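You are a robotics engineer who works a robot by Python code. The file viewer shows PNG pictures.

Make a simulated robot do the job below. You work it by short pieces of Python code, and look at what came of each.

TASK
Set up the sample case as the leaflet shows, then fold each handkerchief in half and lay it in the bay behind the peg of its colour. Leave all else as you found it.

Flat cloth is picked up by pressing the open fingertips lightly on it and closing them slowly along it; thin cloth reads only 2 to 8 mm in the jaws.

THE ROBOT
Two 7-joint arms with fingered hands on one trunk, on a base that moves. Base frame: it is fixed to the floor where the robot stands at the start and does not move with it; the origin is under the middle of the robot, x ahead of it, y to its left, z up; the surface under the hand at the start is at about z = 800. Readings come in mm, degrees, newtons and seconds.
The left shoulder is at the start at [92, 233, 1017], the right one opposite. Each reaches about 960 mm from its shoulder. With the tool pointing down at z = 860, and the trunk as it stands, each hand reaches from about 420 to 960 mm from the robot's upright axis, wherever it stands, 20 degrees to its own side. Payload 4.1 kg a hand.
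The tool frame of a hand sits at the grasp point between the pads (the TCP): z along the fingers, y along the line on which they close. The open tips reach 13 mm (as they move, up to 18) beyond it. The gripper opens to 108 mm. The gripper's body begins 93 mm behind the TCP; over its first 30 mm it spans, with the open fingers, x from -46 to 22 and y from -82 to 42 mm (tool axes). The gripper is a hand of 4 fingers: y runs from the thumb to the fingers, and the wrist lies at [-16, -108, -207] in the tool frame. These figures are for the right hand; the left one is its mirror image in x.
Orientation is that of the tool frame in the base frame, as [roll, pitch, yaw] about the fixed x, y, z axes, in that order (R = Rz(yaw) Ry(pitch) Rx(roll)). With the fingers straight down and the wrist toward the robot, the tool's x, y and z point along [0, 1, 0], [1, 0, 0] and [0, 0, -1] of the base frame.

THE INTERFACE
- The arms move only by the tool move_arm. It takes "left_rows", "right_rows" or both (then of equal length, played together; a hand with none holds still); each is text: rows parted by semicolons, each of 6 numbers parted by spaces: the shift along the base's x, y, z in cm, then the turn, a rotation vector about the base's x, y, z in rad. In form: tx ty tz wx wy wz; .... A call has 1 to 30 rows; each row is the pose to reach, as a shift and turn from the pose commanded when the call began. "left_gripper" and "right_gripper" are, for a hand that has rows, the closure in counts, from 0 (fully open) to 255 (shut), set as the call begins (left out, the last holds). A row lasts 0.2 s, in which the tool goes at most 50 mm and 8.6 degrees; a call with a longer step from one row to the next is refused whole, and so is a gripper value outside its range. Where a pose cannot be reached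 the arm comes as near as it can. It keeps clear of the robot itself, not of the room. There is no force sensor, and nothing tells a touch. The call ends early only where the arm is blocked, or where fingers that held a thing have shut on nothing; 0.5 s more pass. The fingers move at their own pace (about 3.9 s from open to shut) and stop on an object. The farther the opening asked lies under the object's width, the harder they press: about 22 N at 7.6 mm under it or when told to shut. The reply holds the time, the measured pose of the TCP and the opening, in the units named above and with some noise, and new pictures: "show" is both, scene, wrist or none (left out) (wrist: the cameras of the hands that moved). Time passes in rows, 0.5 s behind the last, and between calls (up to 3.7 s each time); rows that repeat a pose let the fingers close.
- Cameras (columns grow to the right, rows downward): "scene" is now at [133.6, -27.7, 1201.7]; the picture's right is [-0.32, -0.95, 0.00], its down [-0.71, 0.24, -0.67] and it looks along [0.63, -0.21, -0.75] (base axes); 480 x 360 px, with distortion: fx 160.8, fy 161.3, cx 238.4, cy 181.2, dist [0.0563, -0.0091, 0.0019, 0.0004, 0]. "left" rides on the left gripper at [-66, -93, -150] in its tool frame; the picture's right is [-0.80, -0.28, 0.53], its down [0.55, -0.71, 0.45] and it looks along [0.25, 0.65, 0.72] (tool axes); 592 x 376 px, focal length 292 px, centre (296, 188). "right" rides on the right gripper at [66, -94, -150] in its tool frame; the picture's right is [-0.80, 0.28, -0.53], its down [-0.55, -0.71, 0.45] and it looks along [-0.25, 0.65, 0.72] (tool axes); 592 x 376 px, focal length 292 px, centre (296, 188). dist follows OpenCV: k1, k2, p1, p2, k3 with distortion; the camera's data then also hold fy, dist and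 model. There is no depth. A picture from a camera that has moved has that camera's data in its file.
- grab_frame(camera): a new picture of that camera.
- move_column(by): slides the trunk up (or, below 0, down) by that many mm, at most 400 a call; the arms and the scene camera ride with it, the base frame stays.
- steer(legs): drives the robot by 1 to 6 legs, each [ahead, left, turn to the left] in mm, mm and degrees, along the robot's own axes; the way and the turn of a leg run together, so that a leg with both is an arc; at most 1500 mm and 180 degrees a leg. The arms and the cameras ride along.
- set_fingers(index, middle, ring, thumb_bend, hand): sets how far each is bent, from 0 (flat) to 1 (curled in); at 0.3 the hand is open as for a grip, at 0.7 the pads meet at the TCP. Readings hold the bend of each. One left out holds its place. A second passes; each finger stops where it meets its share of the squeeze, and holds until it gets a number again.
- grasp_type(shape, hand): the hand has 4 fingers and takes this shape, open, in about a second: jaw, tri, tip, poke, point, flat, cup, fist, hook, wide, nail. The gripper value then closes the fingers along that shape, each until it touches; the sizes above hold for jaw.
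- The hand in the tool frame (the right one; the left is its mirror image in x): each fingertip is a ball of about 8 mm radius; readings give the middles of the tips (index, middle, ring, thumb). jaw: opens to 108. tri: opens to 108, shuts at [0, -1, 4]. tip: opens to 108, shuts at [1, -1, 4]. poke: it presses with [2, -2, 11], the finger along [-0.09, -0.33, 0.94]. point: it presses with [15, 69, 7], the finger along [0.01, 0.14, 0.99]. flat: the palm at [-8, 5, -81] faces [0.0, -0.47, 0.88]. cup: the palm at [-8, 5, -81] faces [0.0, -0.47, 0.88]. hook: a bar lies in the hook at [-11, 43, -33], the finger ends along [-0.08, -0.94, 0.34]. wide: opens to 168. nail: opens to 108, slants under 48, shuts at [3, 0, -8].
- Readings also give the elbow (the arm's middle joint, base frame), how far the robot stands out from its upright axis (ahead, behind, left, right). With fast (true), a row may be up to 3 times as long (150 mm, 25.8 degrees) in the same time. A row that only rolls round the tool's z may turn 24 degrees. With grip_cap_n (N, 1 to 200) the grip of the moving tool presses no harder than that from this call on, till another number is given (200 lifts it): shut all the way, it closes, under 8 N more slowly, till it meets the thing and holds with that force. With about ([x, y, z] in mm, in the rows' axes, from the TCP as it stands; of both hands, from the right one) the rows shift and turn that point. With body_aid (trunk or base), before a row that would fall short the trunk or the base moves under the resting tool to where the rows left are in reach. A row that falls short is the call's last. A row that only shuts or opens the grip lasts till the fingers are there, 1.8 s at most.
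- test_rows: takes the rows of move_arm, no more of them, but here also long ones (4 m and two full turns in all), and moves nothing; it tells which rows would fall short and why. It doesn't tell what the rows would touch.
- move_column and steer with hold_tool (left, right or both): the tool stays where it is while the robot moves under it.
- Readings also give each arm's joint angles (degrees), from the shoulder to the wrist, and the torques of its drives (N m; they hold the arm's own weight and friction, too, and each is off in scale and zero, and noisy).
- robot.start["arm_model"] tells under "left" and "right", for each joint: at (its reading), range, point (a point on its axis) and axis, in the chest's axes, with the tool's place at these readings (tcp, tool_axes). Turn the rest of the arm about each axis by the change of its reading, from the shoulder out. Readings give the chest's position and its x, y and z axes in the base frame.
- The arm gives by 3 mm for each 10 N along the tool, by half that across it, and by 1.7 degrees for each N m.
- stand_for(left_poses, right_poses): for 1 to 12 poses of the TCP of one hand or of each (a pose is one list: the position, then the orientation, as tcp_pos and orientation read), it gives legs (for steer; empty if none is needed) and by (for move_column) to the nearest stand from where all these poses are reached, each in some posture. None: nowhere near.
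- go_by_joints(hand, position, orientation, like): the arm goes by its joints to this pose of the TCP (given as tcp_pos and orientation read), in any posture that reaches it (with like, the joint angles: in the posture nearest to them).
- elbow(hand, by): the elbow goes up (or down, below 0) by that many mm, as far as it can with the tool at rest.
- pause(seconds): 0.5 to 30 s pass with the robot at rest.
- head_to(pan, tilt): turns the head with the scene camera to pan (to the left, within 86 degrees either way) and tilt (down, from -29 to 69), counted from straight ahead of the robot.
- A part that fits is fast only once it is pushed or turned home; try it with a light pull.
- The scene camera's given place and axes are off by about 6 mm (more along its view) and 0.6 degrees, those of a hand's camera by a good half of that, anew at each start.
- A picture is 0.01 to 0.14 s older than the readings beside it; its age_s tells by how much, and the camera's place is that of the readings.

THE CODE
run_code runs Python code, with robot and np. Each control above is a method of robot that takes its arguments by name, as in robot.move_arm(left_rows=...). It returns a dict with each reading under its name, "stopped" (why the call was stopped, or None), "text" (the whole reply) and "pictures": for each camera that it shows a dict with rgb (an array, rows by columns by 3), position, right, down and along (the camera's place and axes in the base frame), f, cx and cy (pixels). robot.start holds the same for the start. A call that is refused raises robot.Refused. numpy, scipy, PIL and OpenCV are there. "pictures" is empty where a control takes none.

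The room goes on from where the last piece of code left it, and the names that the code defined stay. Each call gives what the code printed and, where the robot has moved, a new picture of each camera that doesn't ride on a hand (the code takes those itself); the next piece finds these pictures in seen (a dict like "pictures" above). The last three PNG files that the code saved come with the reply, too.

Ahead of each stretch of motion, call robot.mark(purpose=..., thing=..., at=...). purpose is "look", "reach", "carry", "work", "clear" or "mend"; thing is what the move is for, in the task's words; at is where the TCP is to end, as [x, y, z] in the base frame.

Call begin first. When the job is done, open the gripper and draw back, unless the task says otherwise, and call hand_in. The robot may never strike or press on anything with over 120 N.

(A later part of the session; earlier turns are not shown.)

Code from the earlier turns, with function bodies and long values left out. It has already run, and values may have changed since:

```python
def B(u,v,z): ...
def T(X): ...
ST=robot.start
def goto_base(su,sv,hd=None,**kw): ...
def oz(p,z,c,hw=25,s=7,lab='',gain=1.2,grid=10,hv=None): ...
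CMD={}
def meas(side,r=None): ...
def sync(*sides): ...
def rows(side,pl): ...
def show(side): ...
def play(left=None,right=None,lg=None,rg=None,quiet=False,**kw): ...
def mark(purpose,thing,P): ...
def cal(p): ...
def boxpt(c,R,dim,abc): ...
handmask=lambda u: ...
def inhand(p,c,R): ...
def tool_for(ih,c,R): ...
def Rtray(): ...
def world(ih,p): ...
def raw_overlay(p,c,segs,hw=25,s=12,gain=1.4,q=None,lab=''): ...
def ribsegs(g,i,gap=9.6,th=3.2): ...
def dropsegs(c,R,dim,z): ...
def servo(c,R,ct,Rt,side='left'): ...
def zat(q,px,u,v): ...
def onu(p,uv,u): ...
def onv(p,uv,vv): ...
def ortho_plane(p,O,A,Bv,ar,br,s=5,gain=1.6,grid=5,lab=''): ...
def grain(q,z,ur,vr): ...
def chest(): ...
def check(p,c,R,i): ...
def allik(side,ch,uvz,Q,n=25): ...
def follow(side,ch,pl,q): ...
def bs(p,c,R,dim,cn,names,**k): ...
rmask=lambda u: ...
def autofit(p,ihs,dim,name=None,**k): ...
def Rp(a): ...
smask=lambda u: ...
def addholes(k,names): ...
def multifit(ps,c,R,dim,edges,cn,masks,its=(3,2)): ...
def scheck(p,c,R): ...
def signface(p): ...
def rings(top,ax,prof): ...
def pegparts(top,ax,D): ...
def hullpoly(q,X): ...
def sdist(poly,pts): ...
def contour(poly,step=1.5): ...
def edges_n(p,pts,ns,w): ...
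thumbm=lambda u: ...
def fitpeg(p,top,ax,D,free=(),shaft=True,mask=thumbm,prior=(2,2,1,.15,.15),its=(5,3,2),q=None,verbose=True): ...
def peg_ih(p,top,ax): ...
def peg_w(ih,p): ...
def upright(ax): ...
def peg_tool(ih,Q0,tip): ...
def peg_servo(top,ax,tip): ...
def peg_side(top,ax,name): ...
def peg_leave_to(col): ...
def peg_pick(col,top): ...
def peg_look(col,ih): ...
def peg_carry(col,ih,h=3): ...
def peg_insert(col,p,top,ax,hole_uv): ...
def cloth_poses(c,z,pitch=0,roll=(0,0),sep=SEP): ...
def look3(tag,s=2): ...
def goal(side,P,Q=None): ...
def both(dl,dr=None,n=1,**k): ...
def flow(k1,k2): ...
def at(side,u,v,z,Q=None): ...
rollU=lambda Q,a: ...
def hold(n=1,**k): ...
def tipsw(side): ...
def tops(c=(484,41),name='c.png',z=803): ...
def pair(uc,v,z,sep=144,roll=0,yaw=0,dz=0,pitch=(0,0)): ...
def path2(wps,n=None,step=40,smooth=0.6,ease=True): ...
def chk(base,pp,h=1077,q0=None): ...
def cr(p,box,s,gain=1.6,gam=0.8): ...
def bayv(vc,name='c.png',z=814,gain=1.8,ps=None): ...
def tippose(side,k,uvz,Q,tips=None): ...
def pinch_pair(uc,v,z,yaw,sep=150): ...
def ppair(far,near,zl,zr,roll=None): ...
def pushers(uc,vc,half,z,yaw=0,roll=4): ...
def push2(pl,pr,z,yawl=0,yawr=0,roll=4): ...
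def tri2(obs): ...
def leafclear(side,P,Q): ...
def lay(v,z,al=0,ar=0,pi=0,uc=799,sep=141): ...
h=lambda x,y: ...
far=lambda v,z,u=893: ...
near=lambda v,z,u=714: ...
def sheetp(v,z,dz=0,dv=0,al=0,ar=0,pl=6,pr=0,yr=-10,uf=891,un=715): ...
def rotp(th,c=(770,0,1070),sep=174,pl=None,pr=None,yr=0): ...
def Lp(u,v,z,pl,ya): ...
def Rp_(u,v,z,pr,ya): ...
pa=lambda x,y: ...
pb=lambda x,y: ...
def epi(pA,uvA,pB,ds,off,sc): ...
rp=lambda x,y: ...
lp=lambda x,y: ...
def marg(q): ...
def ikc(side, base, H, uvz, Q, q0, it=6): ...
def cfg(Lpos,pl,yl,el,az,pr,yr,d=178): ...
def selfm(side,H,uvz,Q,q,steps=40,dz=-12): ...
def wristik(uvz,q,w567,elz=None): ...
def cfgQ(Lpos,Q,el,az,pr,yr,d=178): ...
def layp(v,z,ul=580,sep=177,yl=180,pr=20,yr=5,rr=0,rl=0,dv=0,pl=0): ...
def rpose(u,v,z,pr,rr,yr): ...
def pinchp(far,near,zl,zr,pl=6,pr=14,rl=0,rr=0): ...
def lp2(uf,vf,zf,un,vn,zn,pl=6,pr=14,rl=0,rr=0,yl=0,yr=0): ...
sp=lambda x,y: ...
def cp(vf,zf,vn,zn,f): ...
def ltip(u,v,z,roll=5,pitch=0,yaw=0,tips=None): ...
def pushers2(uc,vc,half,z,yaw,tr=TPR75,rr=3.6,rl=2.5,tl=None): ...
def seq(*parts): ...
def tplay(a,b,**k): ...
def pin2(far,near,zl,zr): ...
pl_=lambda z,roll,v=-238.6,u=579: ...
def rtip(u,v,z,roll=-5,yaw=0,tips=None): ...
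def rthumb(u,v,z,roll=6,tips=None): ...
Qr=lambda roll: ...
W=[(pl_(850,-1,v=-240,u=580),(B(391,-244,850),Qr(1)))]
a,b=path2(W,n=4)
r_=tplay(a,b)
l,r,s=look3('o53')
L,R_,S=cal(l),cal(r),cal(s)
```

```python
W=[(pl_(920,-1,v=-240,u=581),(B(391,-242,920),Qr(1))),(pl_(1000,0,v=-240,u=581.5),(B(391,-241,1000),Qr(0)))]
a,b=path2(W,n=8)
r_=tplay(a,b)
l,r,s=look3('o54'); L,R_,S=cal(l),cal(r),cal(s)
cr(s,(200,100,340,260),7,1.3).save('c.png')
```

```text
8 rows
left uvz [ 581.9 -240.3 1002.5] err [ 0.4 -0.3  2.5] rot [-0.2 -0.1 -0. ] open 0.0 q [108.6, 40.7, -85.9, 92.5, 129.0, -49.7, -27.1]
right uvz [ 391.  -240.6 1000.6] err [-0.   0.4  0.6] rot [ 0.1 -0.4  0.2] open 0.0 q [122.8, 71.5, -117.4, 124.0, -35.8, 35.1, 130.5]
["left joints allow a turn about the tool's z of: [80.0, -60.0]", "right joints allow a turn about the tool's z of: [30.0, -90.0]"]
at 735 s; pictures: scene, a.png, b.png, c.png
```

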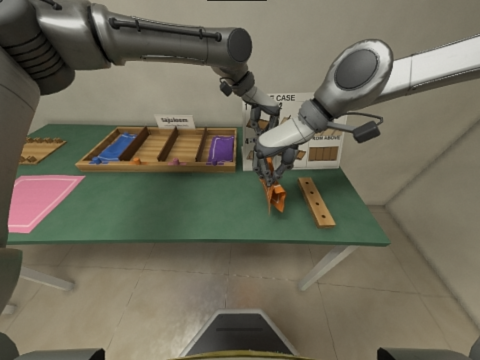

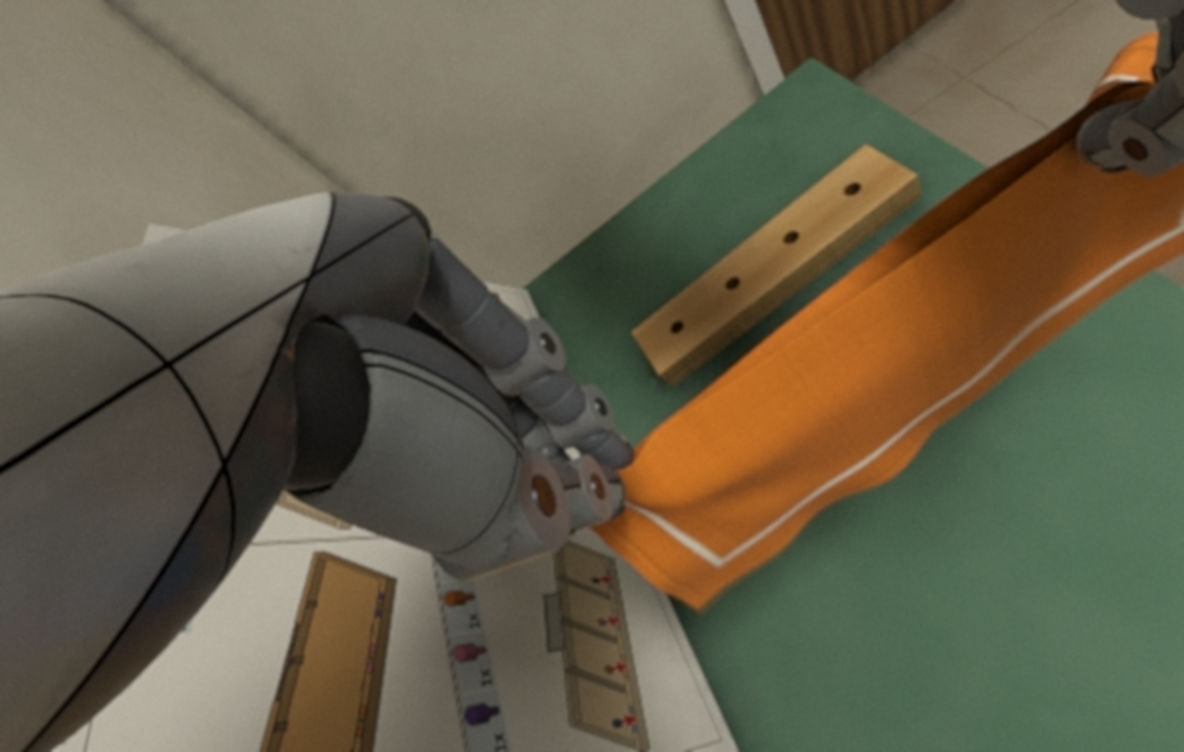

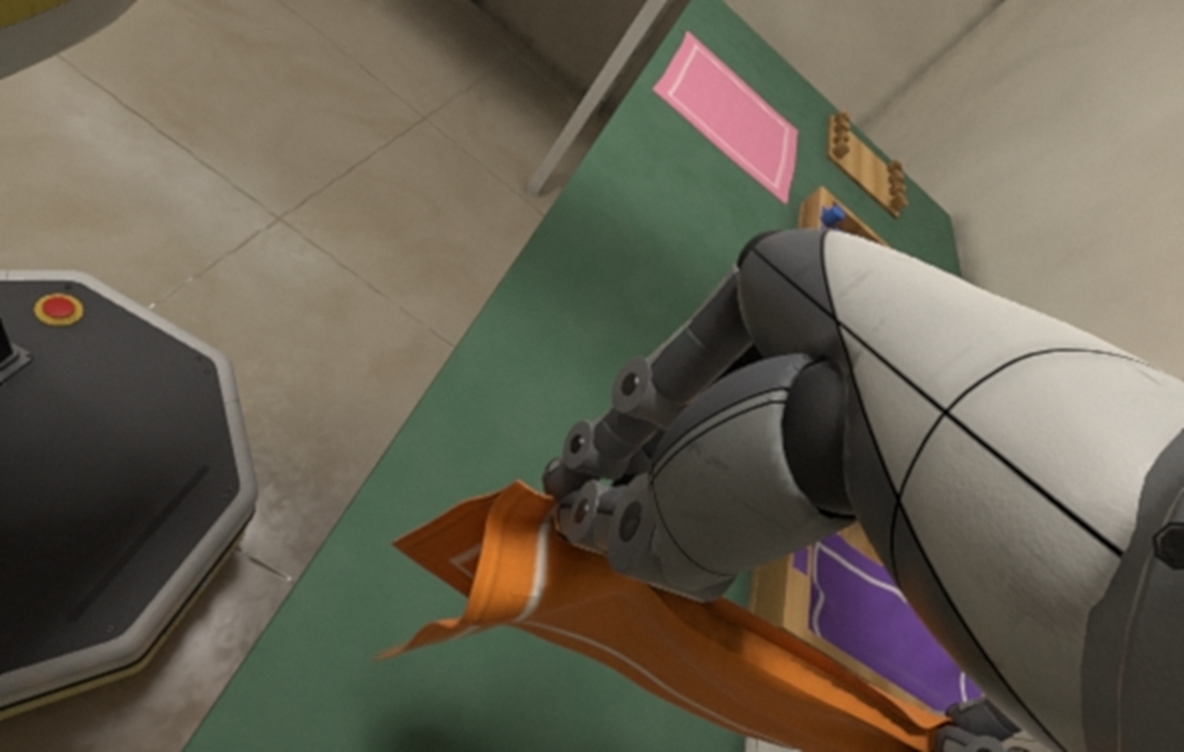

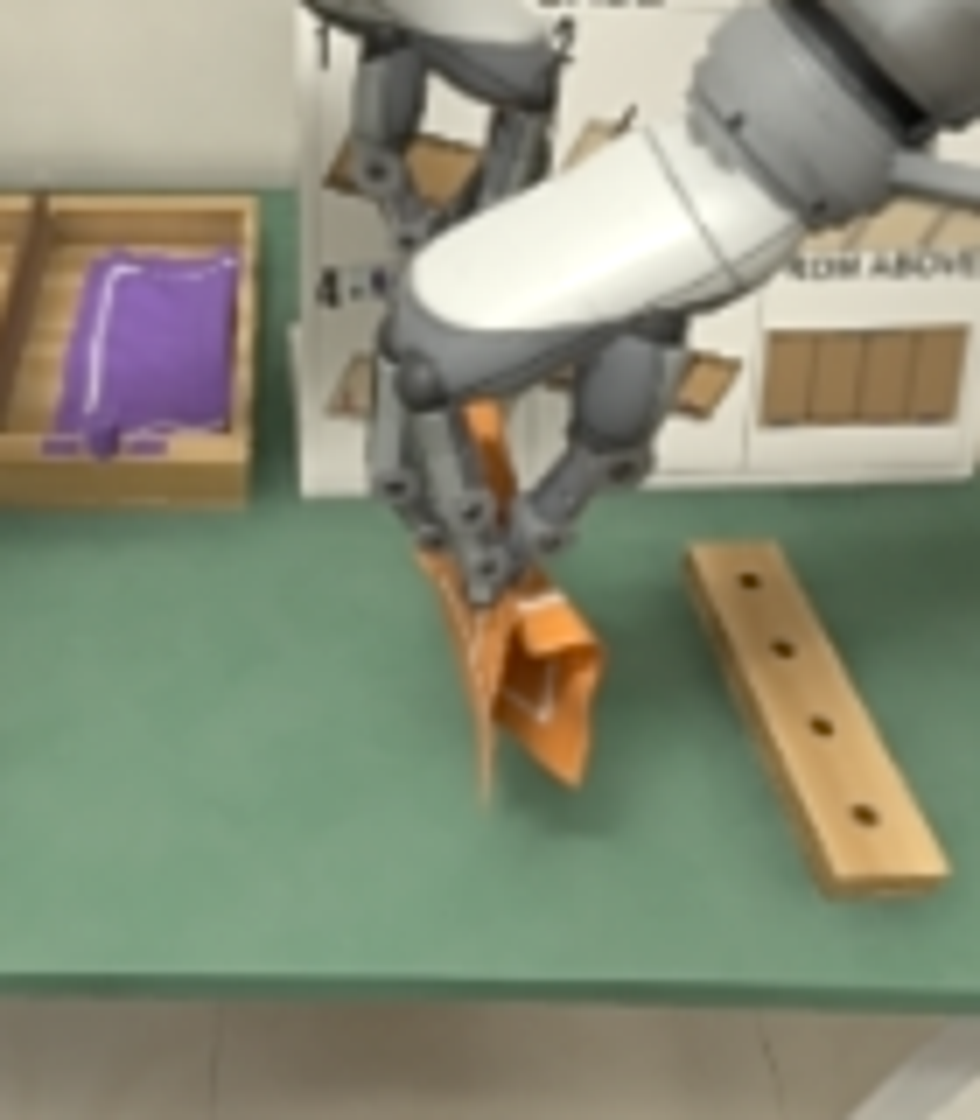

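```python
print(tri2([(R_,(394/2,543/2)),(S,(200+485/7,100+803/7))]))
print(tri2([(R_,(378/2,658/2)),(S,(200+578/7,100+786/7))]))
print(tri2([(R_,(520/2,482/2)),(S,(200+505/7,100+612/7))]))
cr(r,(170,210,490,376),4,1.4).save('a.png')
cr(l,(290,0,592,320),4,1.4).save('b.png')
```

```text
(array([ 354.4, -250.4,  901.8]), [array([-0.5,  0.1]), array([-0.1, -0.1])])
(array([ 371.9, -290.5,  890.3]), [array([-3. ,  1.2]), array([-0.6, -0.6])])
(array([ 368.2, -247. ,  996.9]), [array([ 0.7, -0.1]), array([0.1, 0.2])])
at 735 s; pictures: a.png, b.png
```

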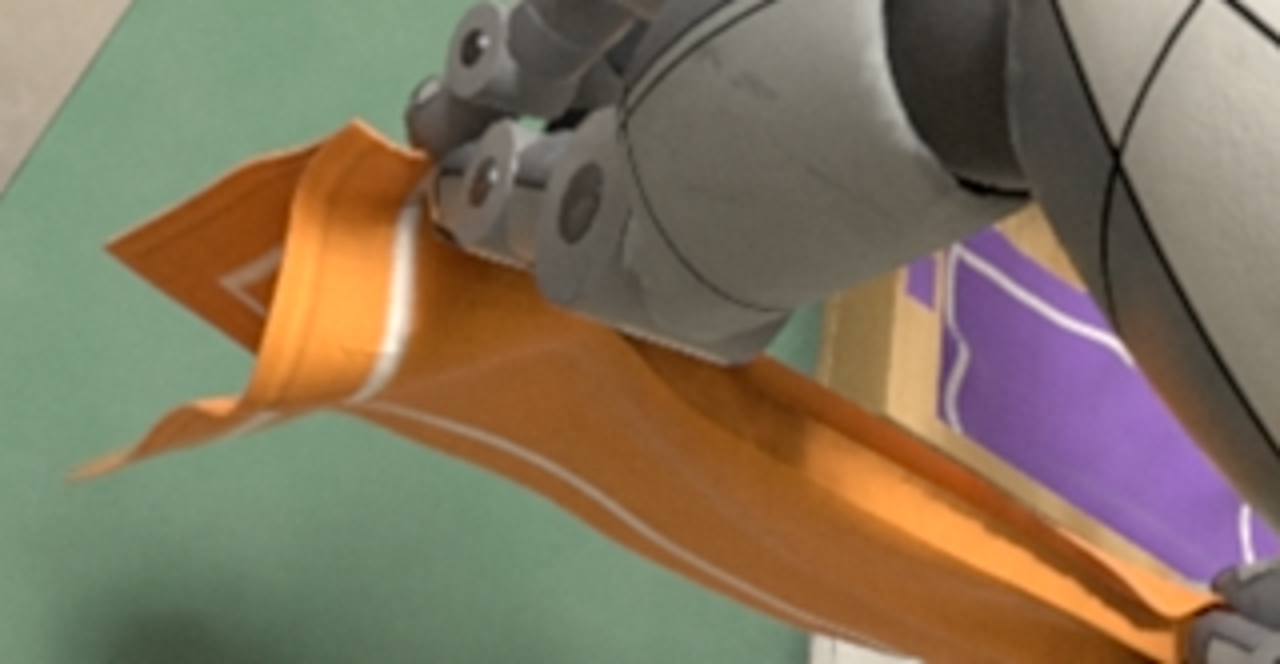

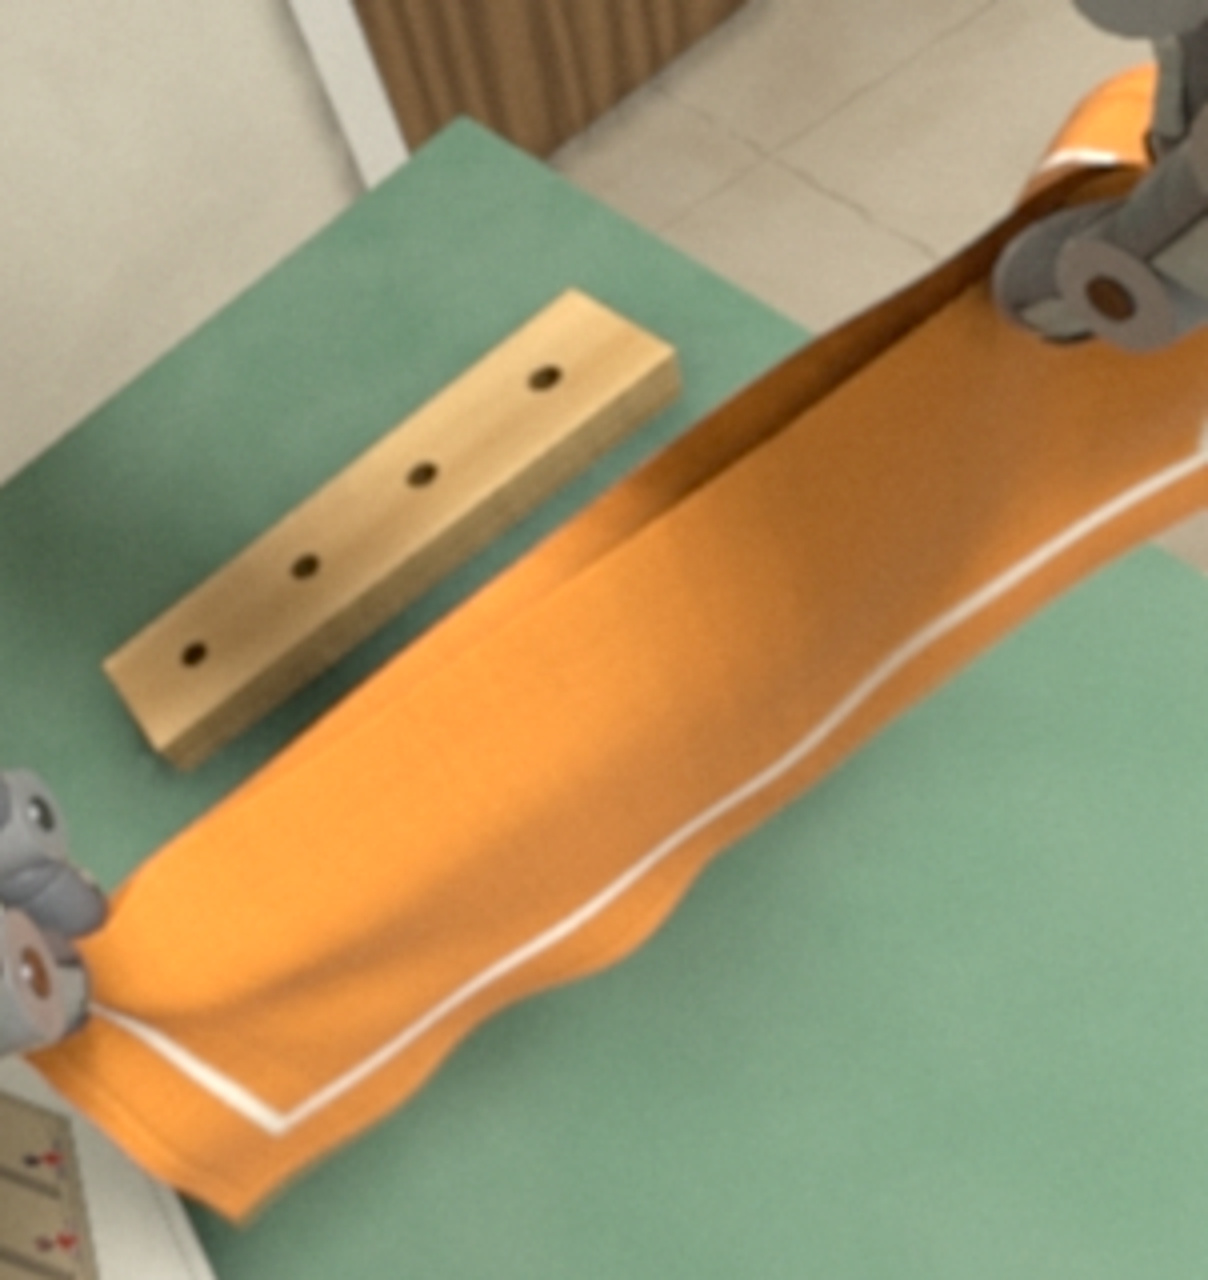

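```python
def virt(W,bu,bv):
    x,y,hh=ST['robot x, y, heading']; d=np.array([x,y,0.])-B(bu,bv,0); d[2]=0
    return [tuple((P+d,Q) for P,Q in w) for w in W]
comb=[lp2(894,115,960,703.5,115,960,pl=2,pr=1),lp2(894,180,905,703.5,180,905,pl=2,pr=1),lp2(894,240,850,703.5,240,850,pl=2,pr=1),lp2(894,303,840,703.5,303,840,pl=2,pr=1,rl=10,rr=10)]
for bv in (150,190,230,270):
    W=virt(comb,122,bv)
    a=[w[0] for w in W]; b=[w[1] for w in W]
    t=robot.test_rows(left_rows=rows('left',a),right_rows=rows('right',b))['text']
    print(bv,t[:400])
```

```text
150 every row is in reach
left fingertips at the last pose, as now bent (base frame): [[675.0, -283.0, 836.0], [693.0, -290.0, 838.0], [711.0, -290.0, 843.0], [685.0, -277.0, 841.0]]
right fingertips at the last pose, as now bent (base frame): [[498.0, -207.0, 837.0], [518.0, -215.0, 838.0], [532.0, -222.0, 841.0], [504.0, -218.0, 837.0]]
190 every row is in reach
left fingertips at the last pose, as now bent (base frame): [[661.0, -320.0, 836.0], [678.0, -327.0, 838.0], [696.0, -327.0, 843.0], [670.0, -314.0, 841.0]]
right fingertips at the last pose, as now bent (base frame): [[484.0, -244.0, 837.0], [504.0, -252.0, 838.0], [518.0, -259.0, 841.0], [490.0, -255.0, 837.0]]
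230 left hand would fall short: row 1 (row 1: the arm is stretched; short by 4.0 mm and 0.0 degrees; another posture of the arm reaches the last pose; with body_aid the robot looks for a place from which the rows are in reach)
left fingertips at the last pose, as now bent (base frame): [[646.0, -358.0, 836.0], [664.0, -365.0, 838.0], [682.0, -365.0, 843.0], [656.0, -351.0, 841.0]]
right fingertips at 
270 left hand would fall short: row 1, 2 (row 1: the arm is stretched; short by 20.0 mm and 0.0 degrees; another posture of the arm reaches the last pose; with body_aid the robot looks for a place from which the rows are in reach)
left fingertips at the last pose, as now bent (base frame): [[632.0, -395.0, 836.0], [650.0, -402.0, 838.0], [668.0, -402.0, 843.0], [642.0, -389.0, 841.0]]
right fingertips
at 735 s; pictures: scene
```

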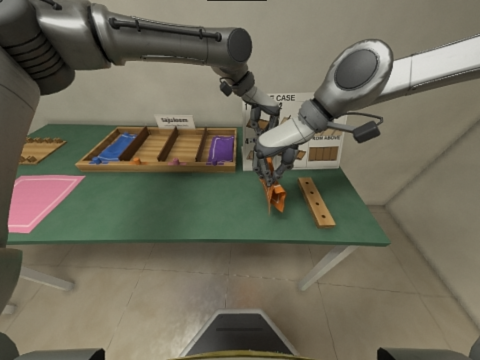

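```python
w=lp2(581.5,-240,1025,391,-240.5,1025,pl=4,pr=4,yl=-1)
print(leafclear('left',*w[0]),leafclear('right',*w[1]))
for t in (0.1,0.2,0.3,0.5):
    d=B(154*t,349*t,0)-B(0,0,0)
    print(t,min(leafclear('left',w[0][0]+d,w[0][1])),min(leafclear('right',w[1][0]+d,w[1][1])))
mark('carry','orange handkerchief',B(706,303,840))
a,b=path2([w],n=3)
tplay(a,b)
o0={s_:(T(CMD[s_][0])-T(meas(s_)[0])) for s_ in ('left','right')}
goto_base(122,180)
sync(); show('left'); show('right')
l,r,s=look3('o55'); L,R_,S=cal(l),cal(r),cal(s)
cr(s,(170,60,340,260),6,1.3).save('c.png')
```

```text
[221, 270, 167, 193, 177, 165, 161, 149] [381, 436, 335, 361, 345, 332, 329, 315]
0.1 135 302
0.2 122 292
0.3 108 287
0.5 107 271
3 rows
left uvz [ 581.4 -239.9 1027.7] err [-0.1  0.1  2.7] rot [-0.4 -0.1 -0.1] open 0.0 q [111.1, 42.4, -86.0, 95.2, 126.4, -48.0, -24.8]
right uvz [ 390.5 -240.3 1025.5] err [-0.5  0.2  0.5] rot [-0.  -0.2  0. ] open 0.0 q [127.5, 73.0, -117.6, 124.9, -38.0, 34.9, 133.5]
["left joints allow a turn about the tool's z of: [90.0, -50.0]", "right joints allow a turn about the tool's z of: [30.0, -90.0]"]
base [122.2 183.1] -21.4
left uvz [ 733.8  102.8 1027.4] err [0. 0. 0.] rot [0. 0. 0.] open 0.0 q [111.1, 42.4, -86.0, 95.2, 126.4, -48.0, -24.8]
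right uvz [ 543.   104.9 1025.3] err [0. 0. 0.] rot [0. 0. 0.] open 0.0 q [127.5, 73.0, -117.6, 124.9, -38.0, 34.9, 133.5]
at 740 s; pictures: scene, a.png, b.png, c.png
```

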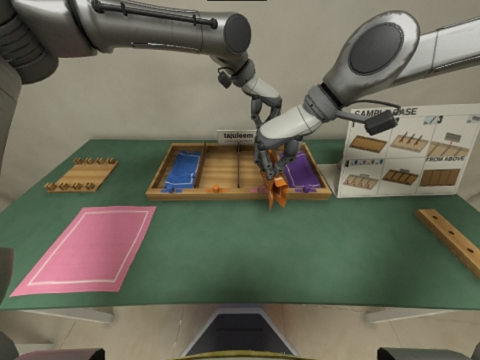

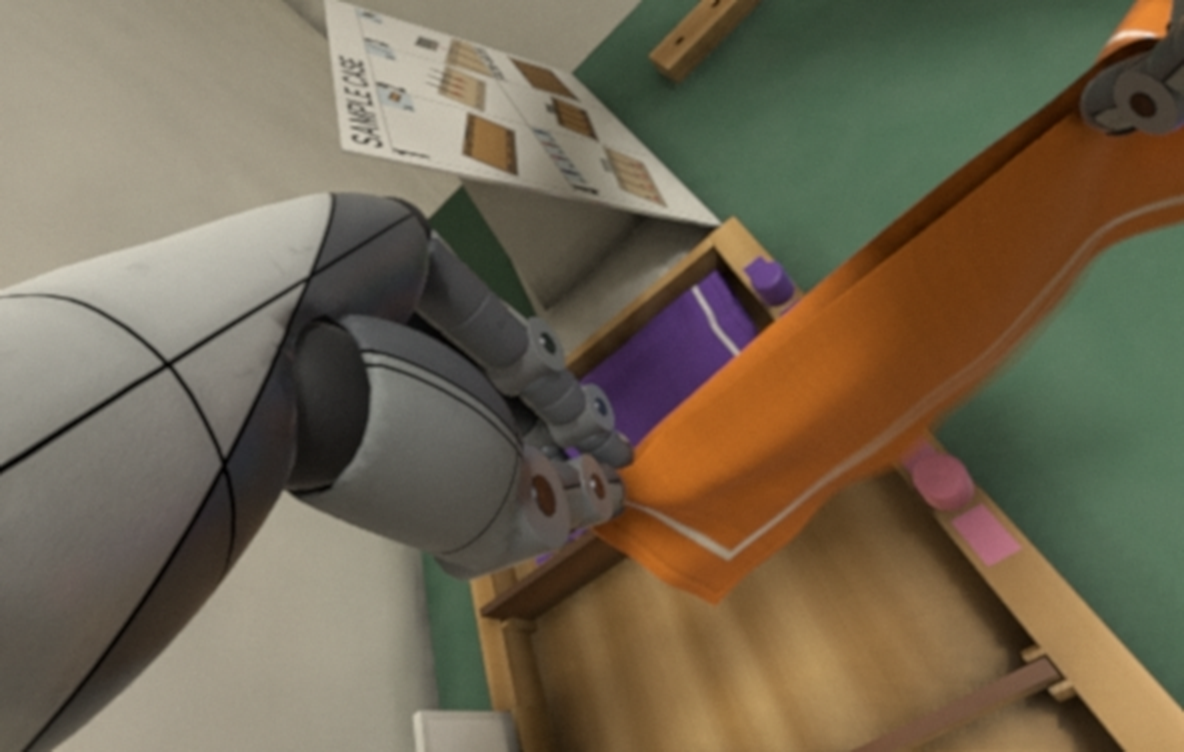

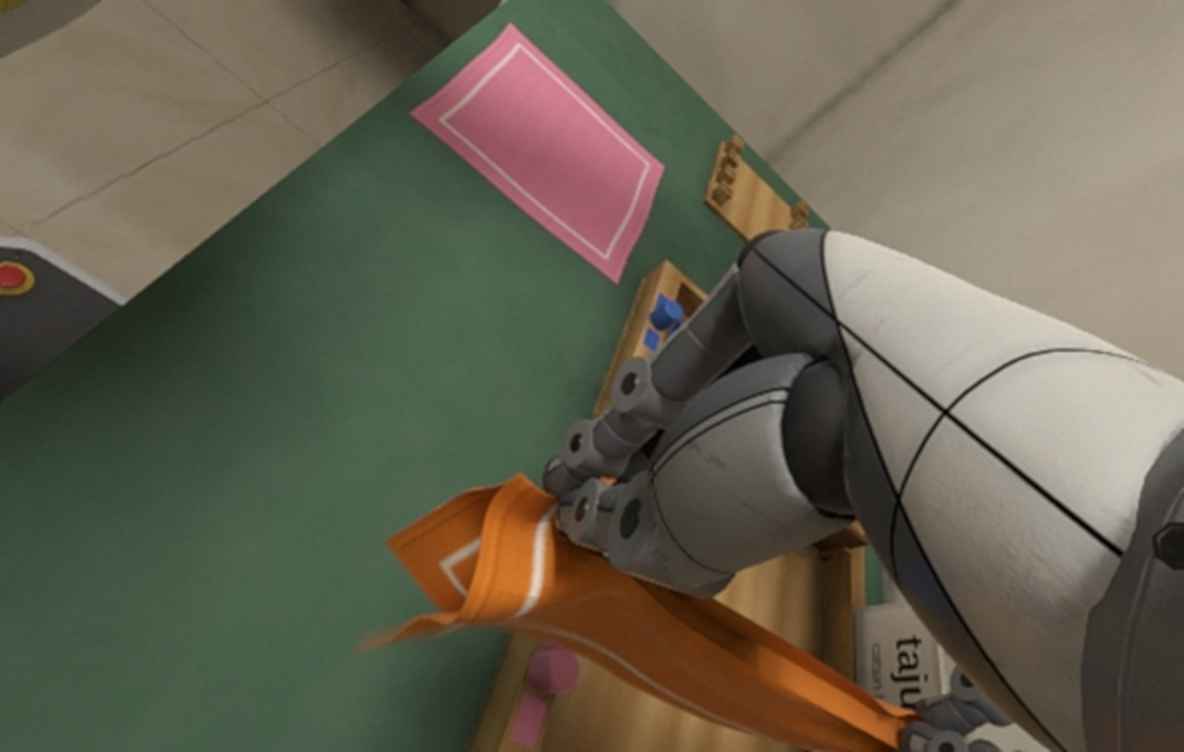

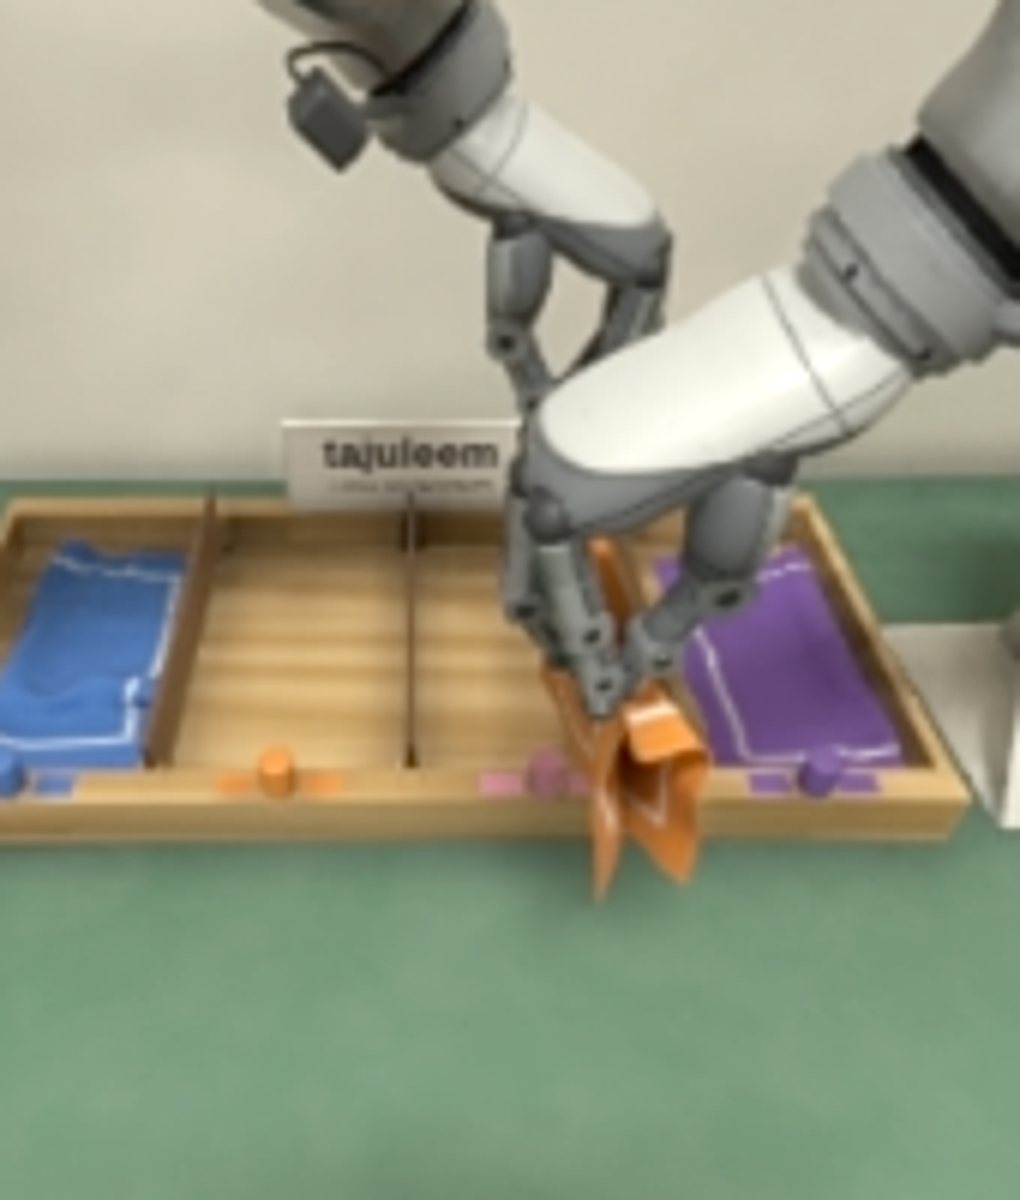

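```python
l,r,s=look3('o56'); L,R_,S=cal(l),cal(r),cal(s)
oz(S,861,(790,230),hw=190,hv=190,s=3).save('a.png')
oz(L,861,(790,130),hw=190,hv=190,s=3).save('b.png')
oz(S,801,(490,600),hw=190,hv=190,s=3).save('c.png')
```

```text
at 740 s; pictures: a.png, b.png, c.png
```

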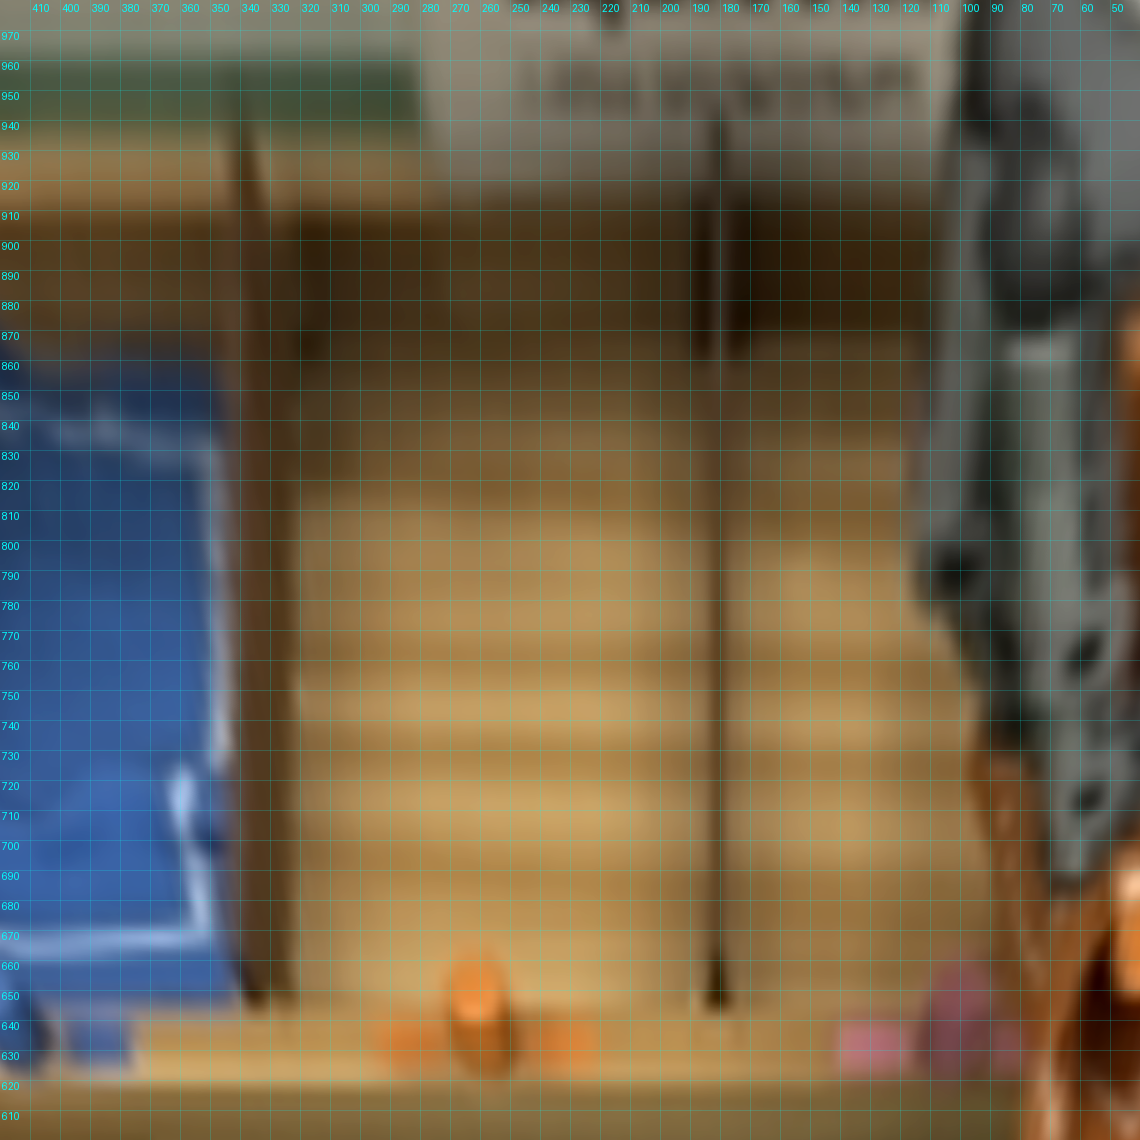

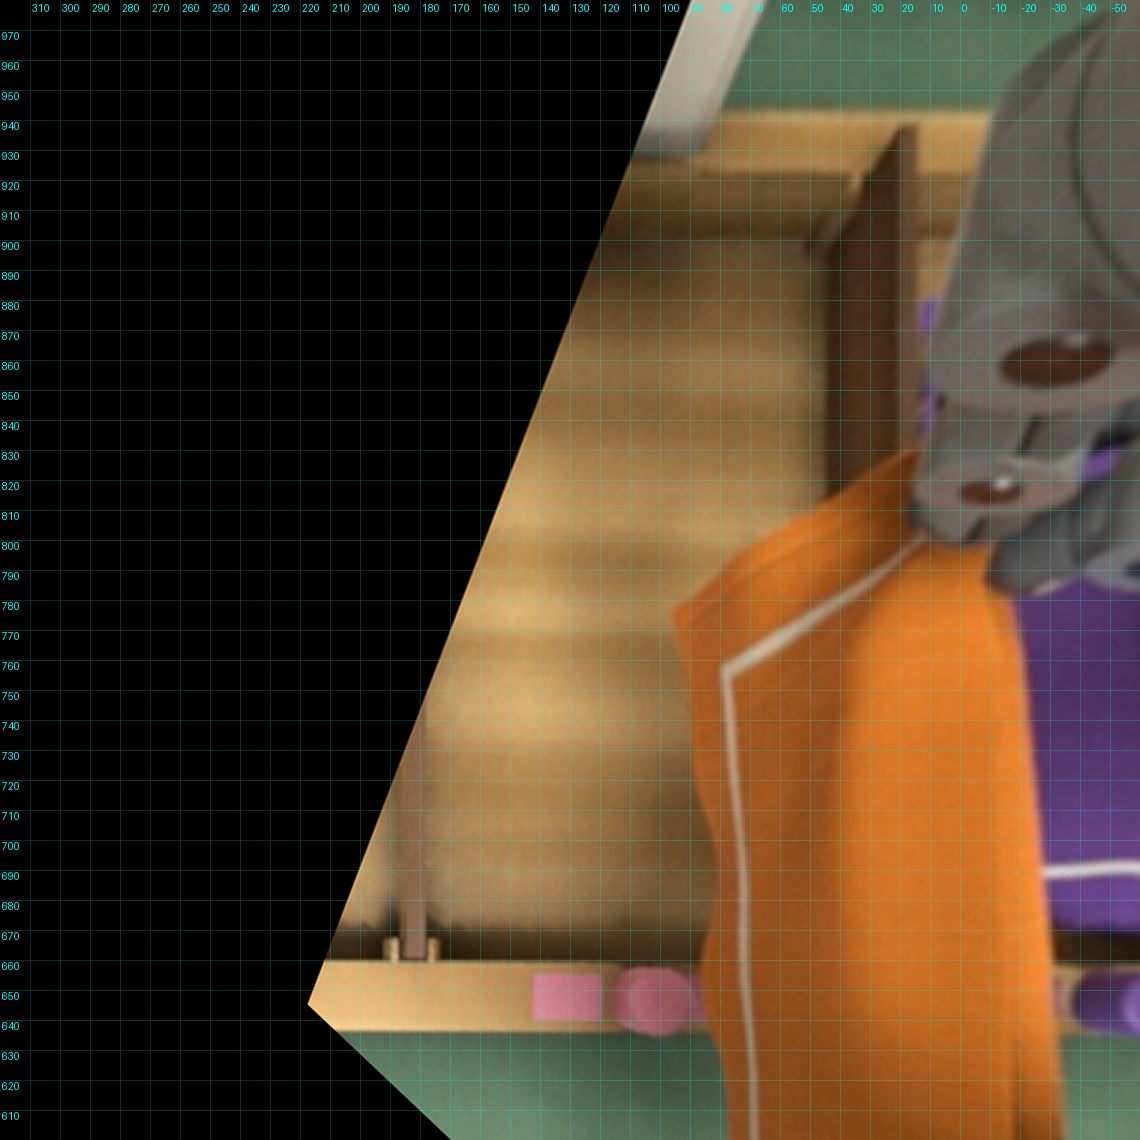

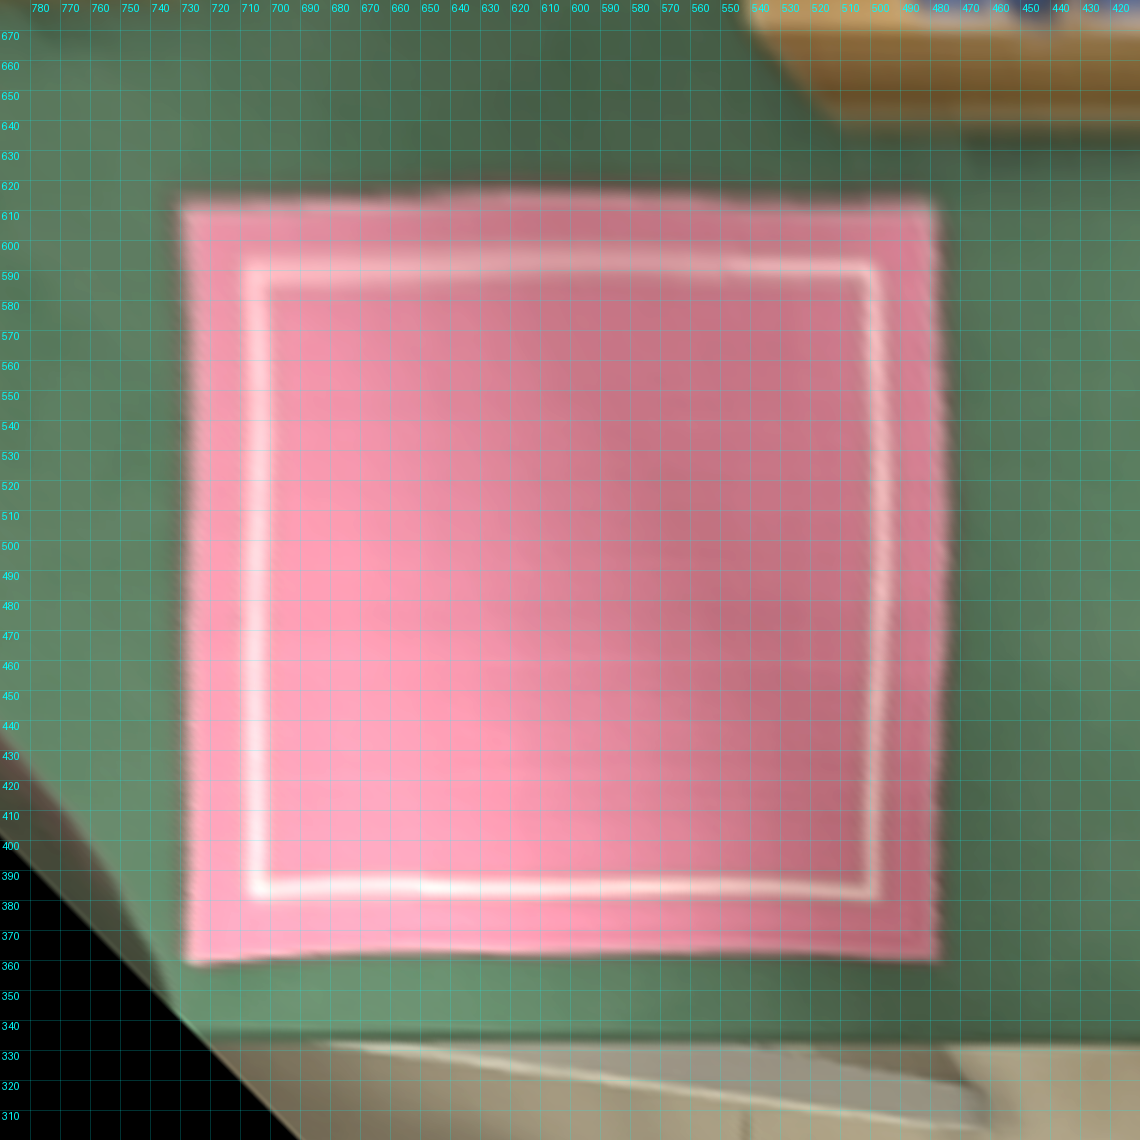

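```python
cpo=lambda v,z,ro=0,uf=896.5,un=706,dv=0:lp2(uf,v+dv,z,un,v,z,pl=5,pr=4,rl=ro,rr=ro,yl=-1)
mark('carry','orange handkerchief',B(706,303,840))
A,Bb=seq(([cpo(108,1020,uf=880,un=689.5),cpo(114,1005),cpo(128,960)],dict(step=34,smooth=0.5)),
         ([cpo(180,910),cpo(225,864),cpo(255,848,2),cpo(280,843,4)],dict(step=18,smooth=0.6)))
r_=tplay(A,Bb)
print(r_['stopped'])
l,r,s=look3('o57'); L,R_,S=cal(l),cal(r),cal(s)
cr(s,(170,110,290,210),9,1.3).save('c.png')
```

```text
21 rows
left uvz [896.5 280.8 842.8] err [ 0.   0.8 -0.2] rot [0.1 0.2 0.1] open 0.0 q [88.8, 38.0, -83.5, 61.5, 124.6, -60.6, -60.5]
right uvz [705.2 280.6 843.4] err [-0.8  0.6  0.4] rot [-0.3  0.2  0.2] open 0.0 q [101.2, 35.5, -111.8, 88.7, -30.6, 22.8, 119.1]
["left joints allow a turn about the tool's z of: [20.0, -30.0]", "right joints allow a turn about the tool's z of: [70.0, -80.0]"]
None
at 745 s; pictures: scene, a.png, b.png, c.png
```

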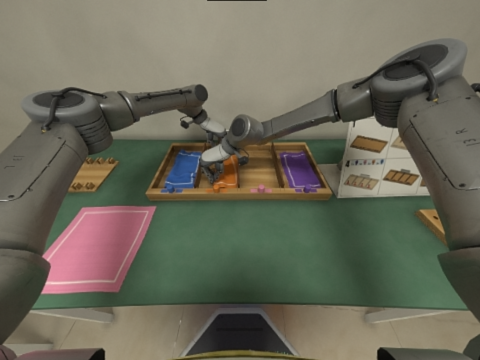

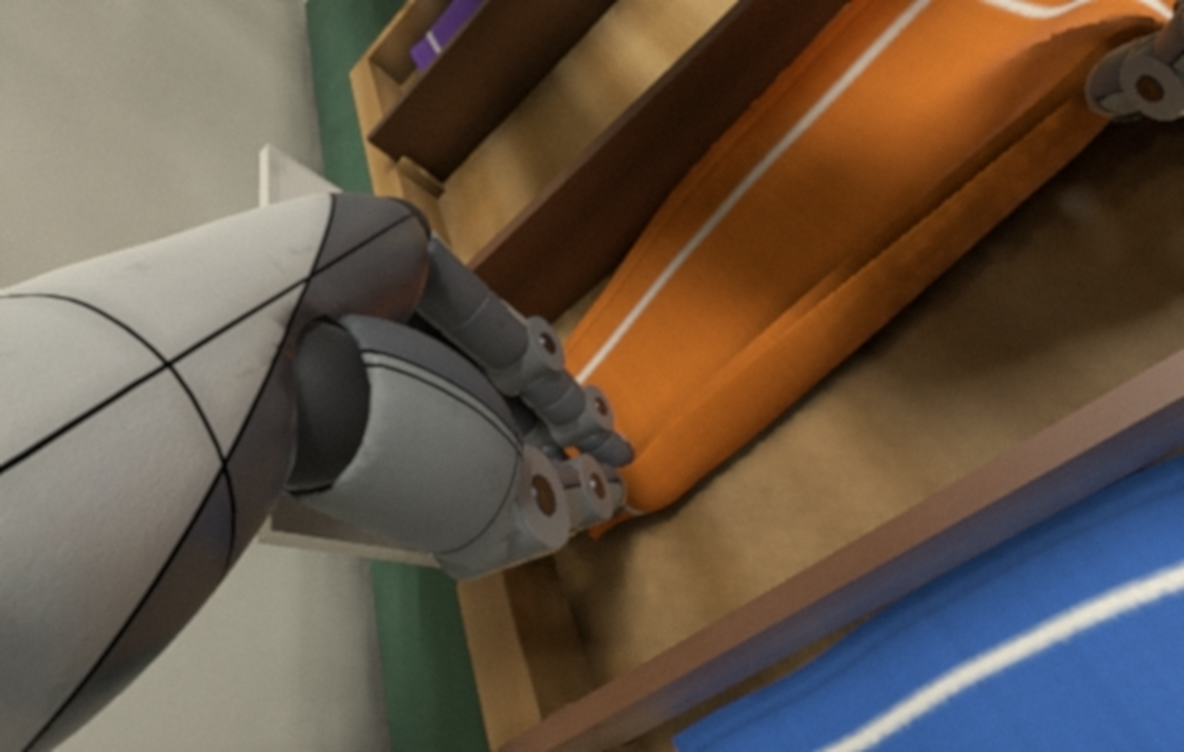

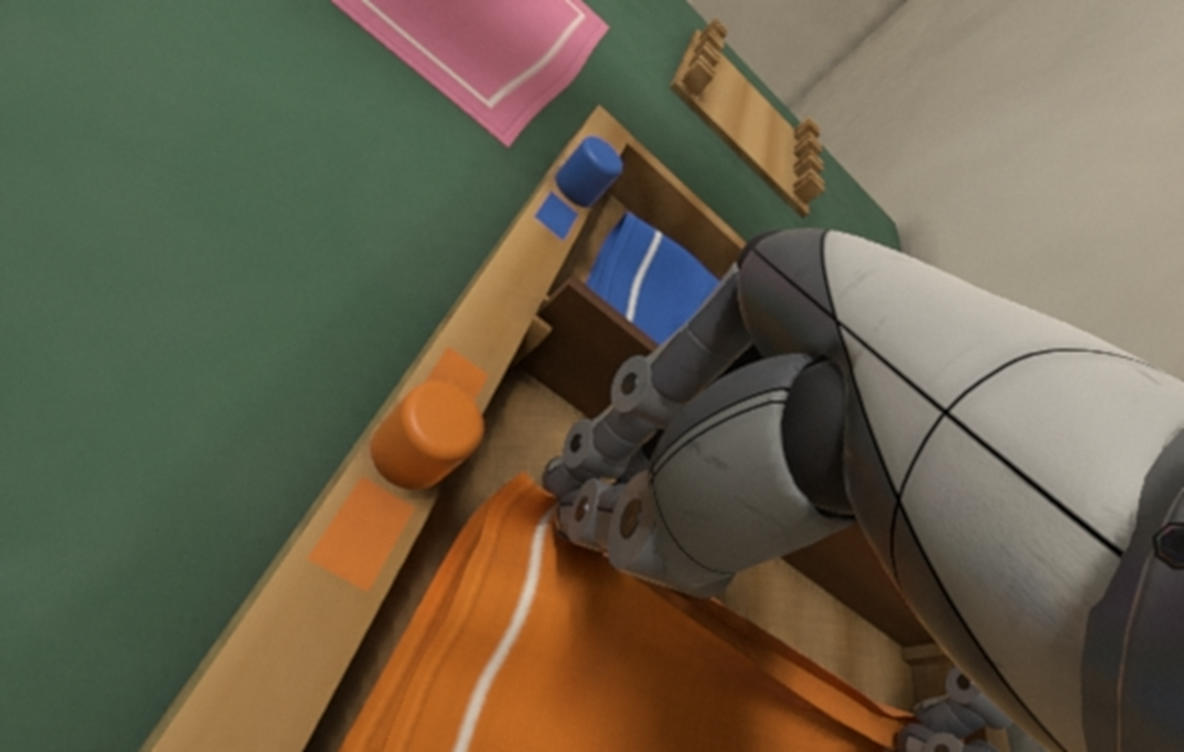

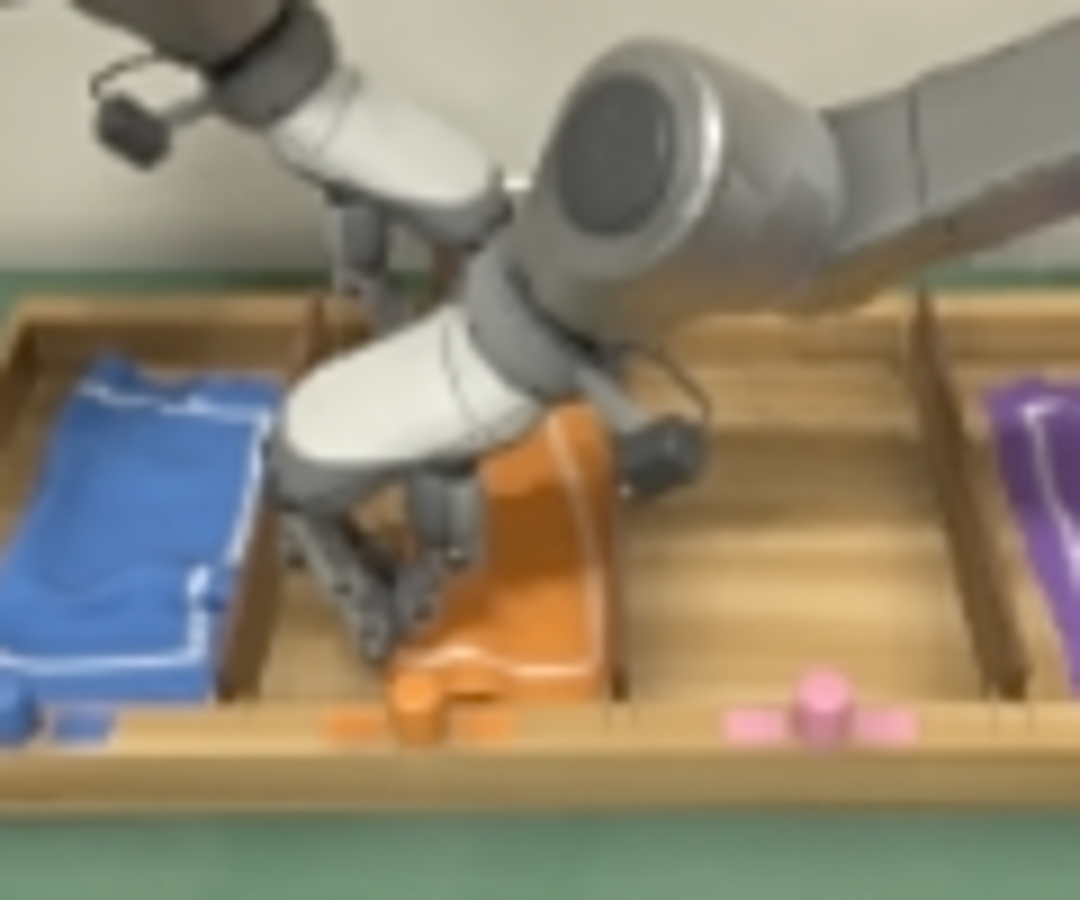

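```python
oz(L,811,(800,260),hw=150,hv=110,s=4,gain=1.5).save('a.png')
oz(R_,811,(760,260),hw=120,hv=110,s=5,gain=1.5).save('b.png')
oz(S,811,(800,260),hw=150,hv=110,s=4,gain=1.4).save('c.png')
```

```text
at 745 s; pictures: a.png, b.png, c.png
```

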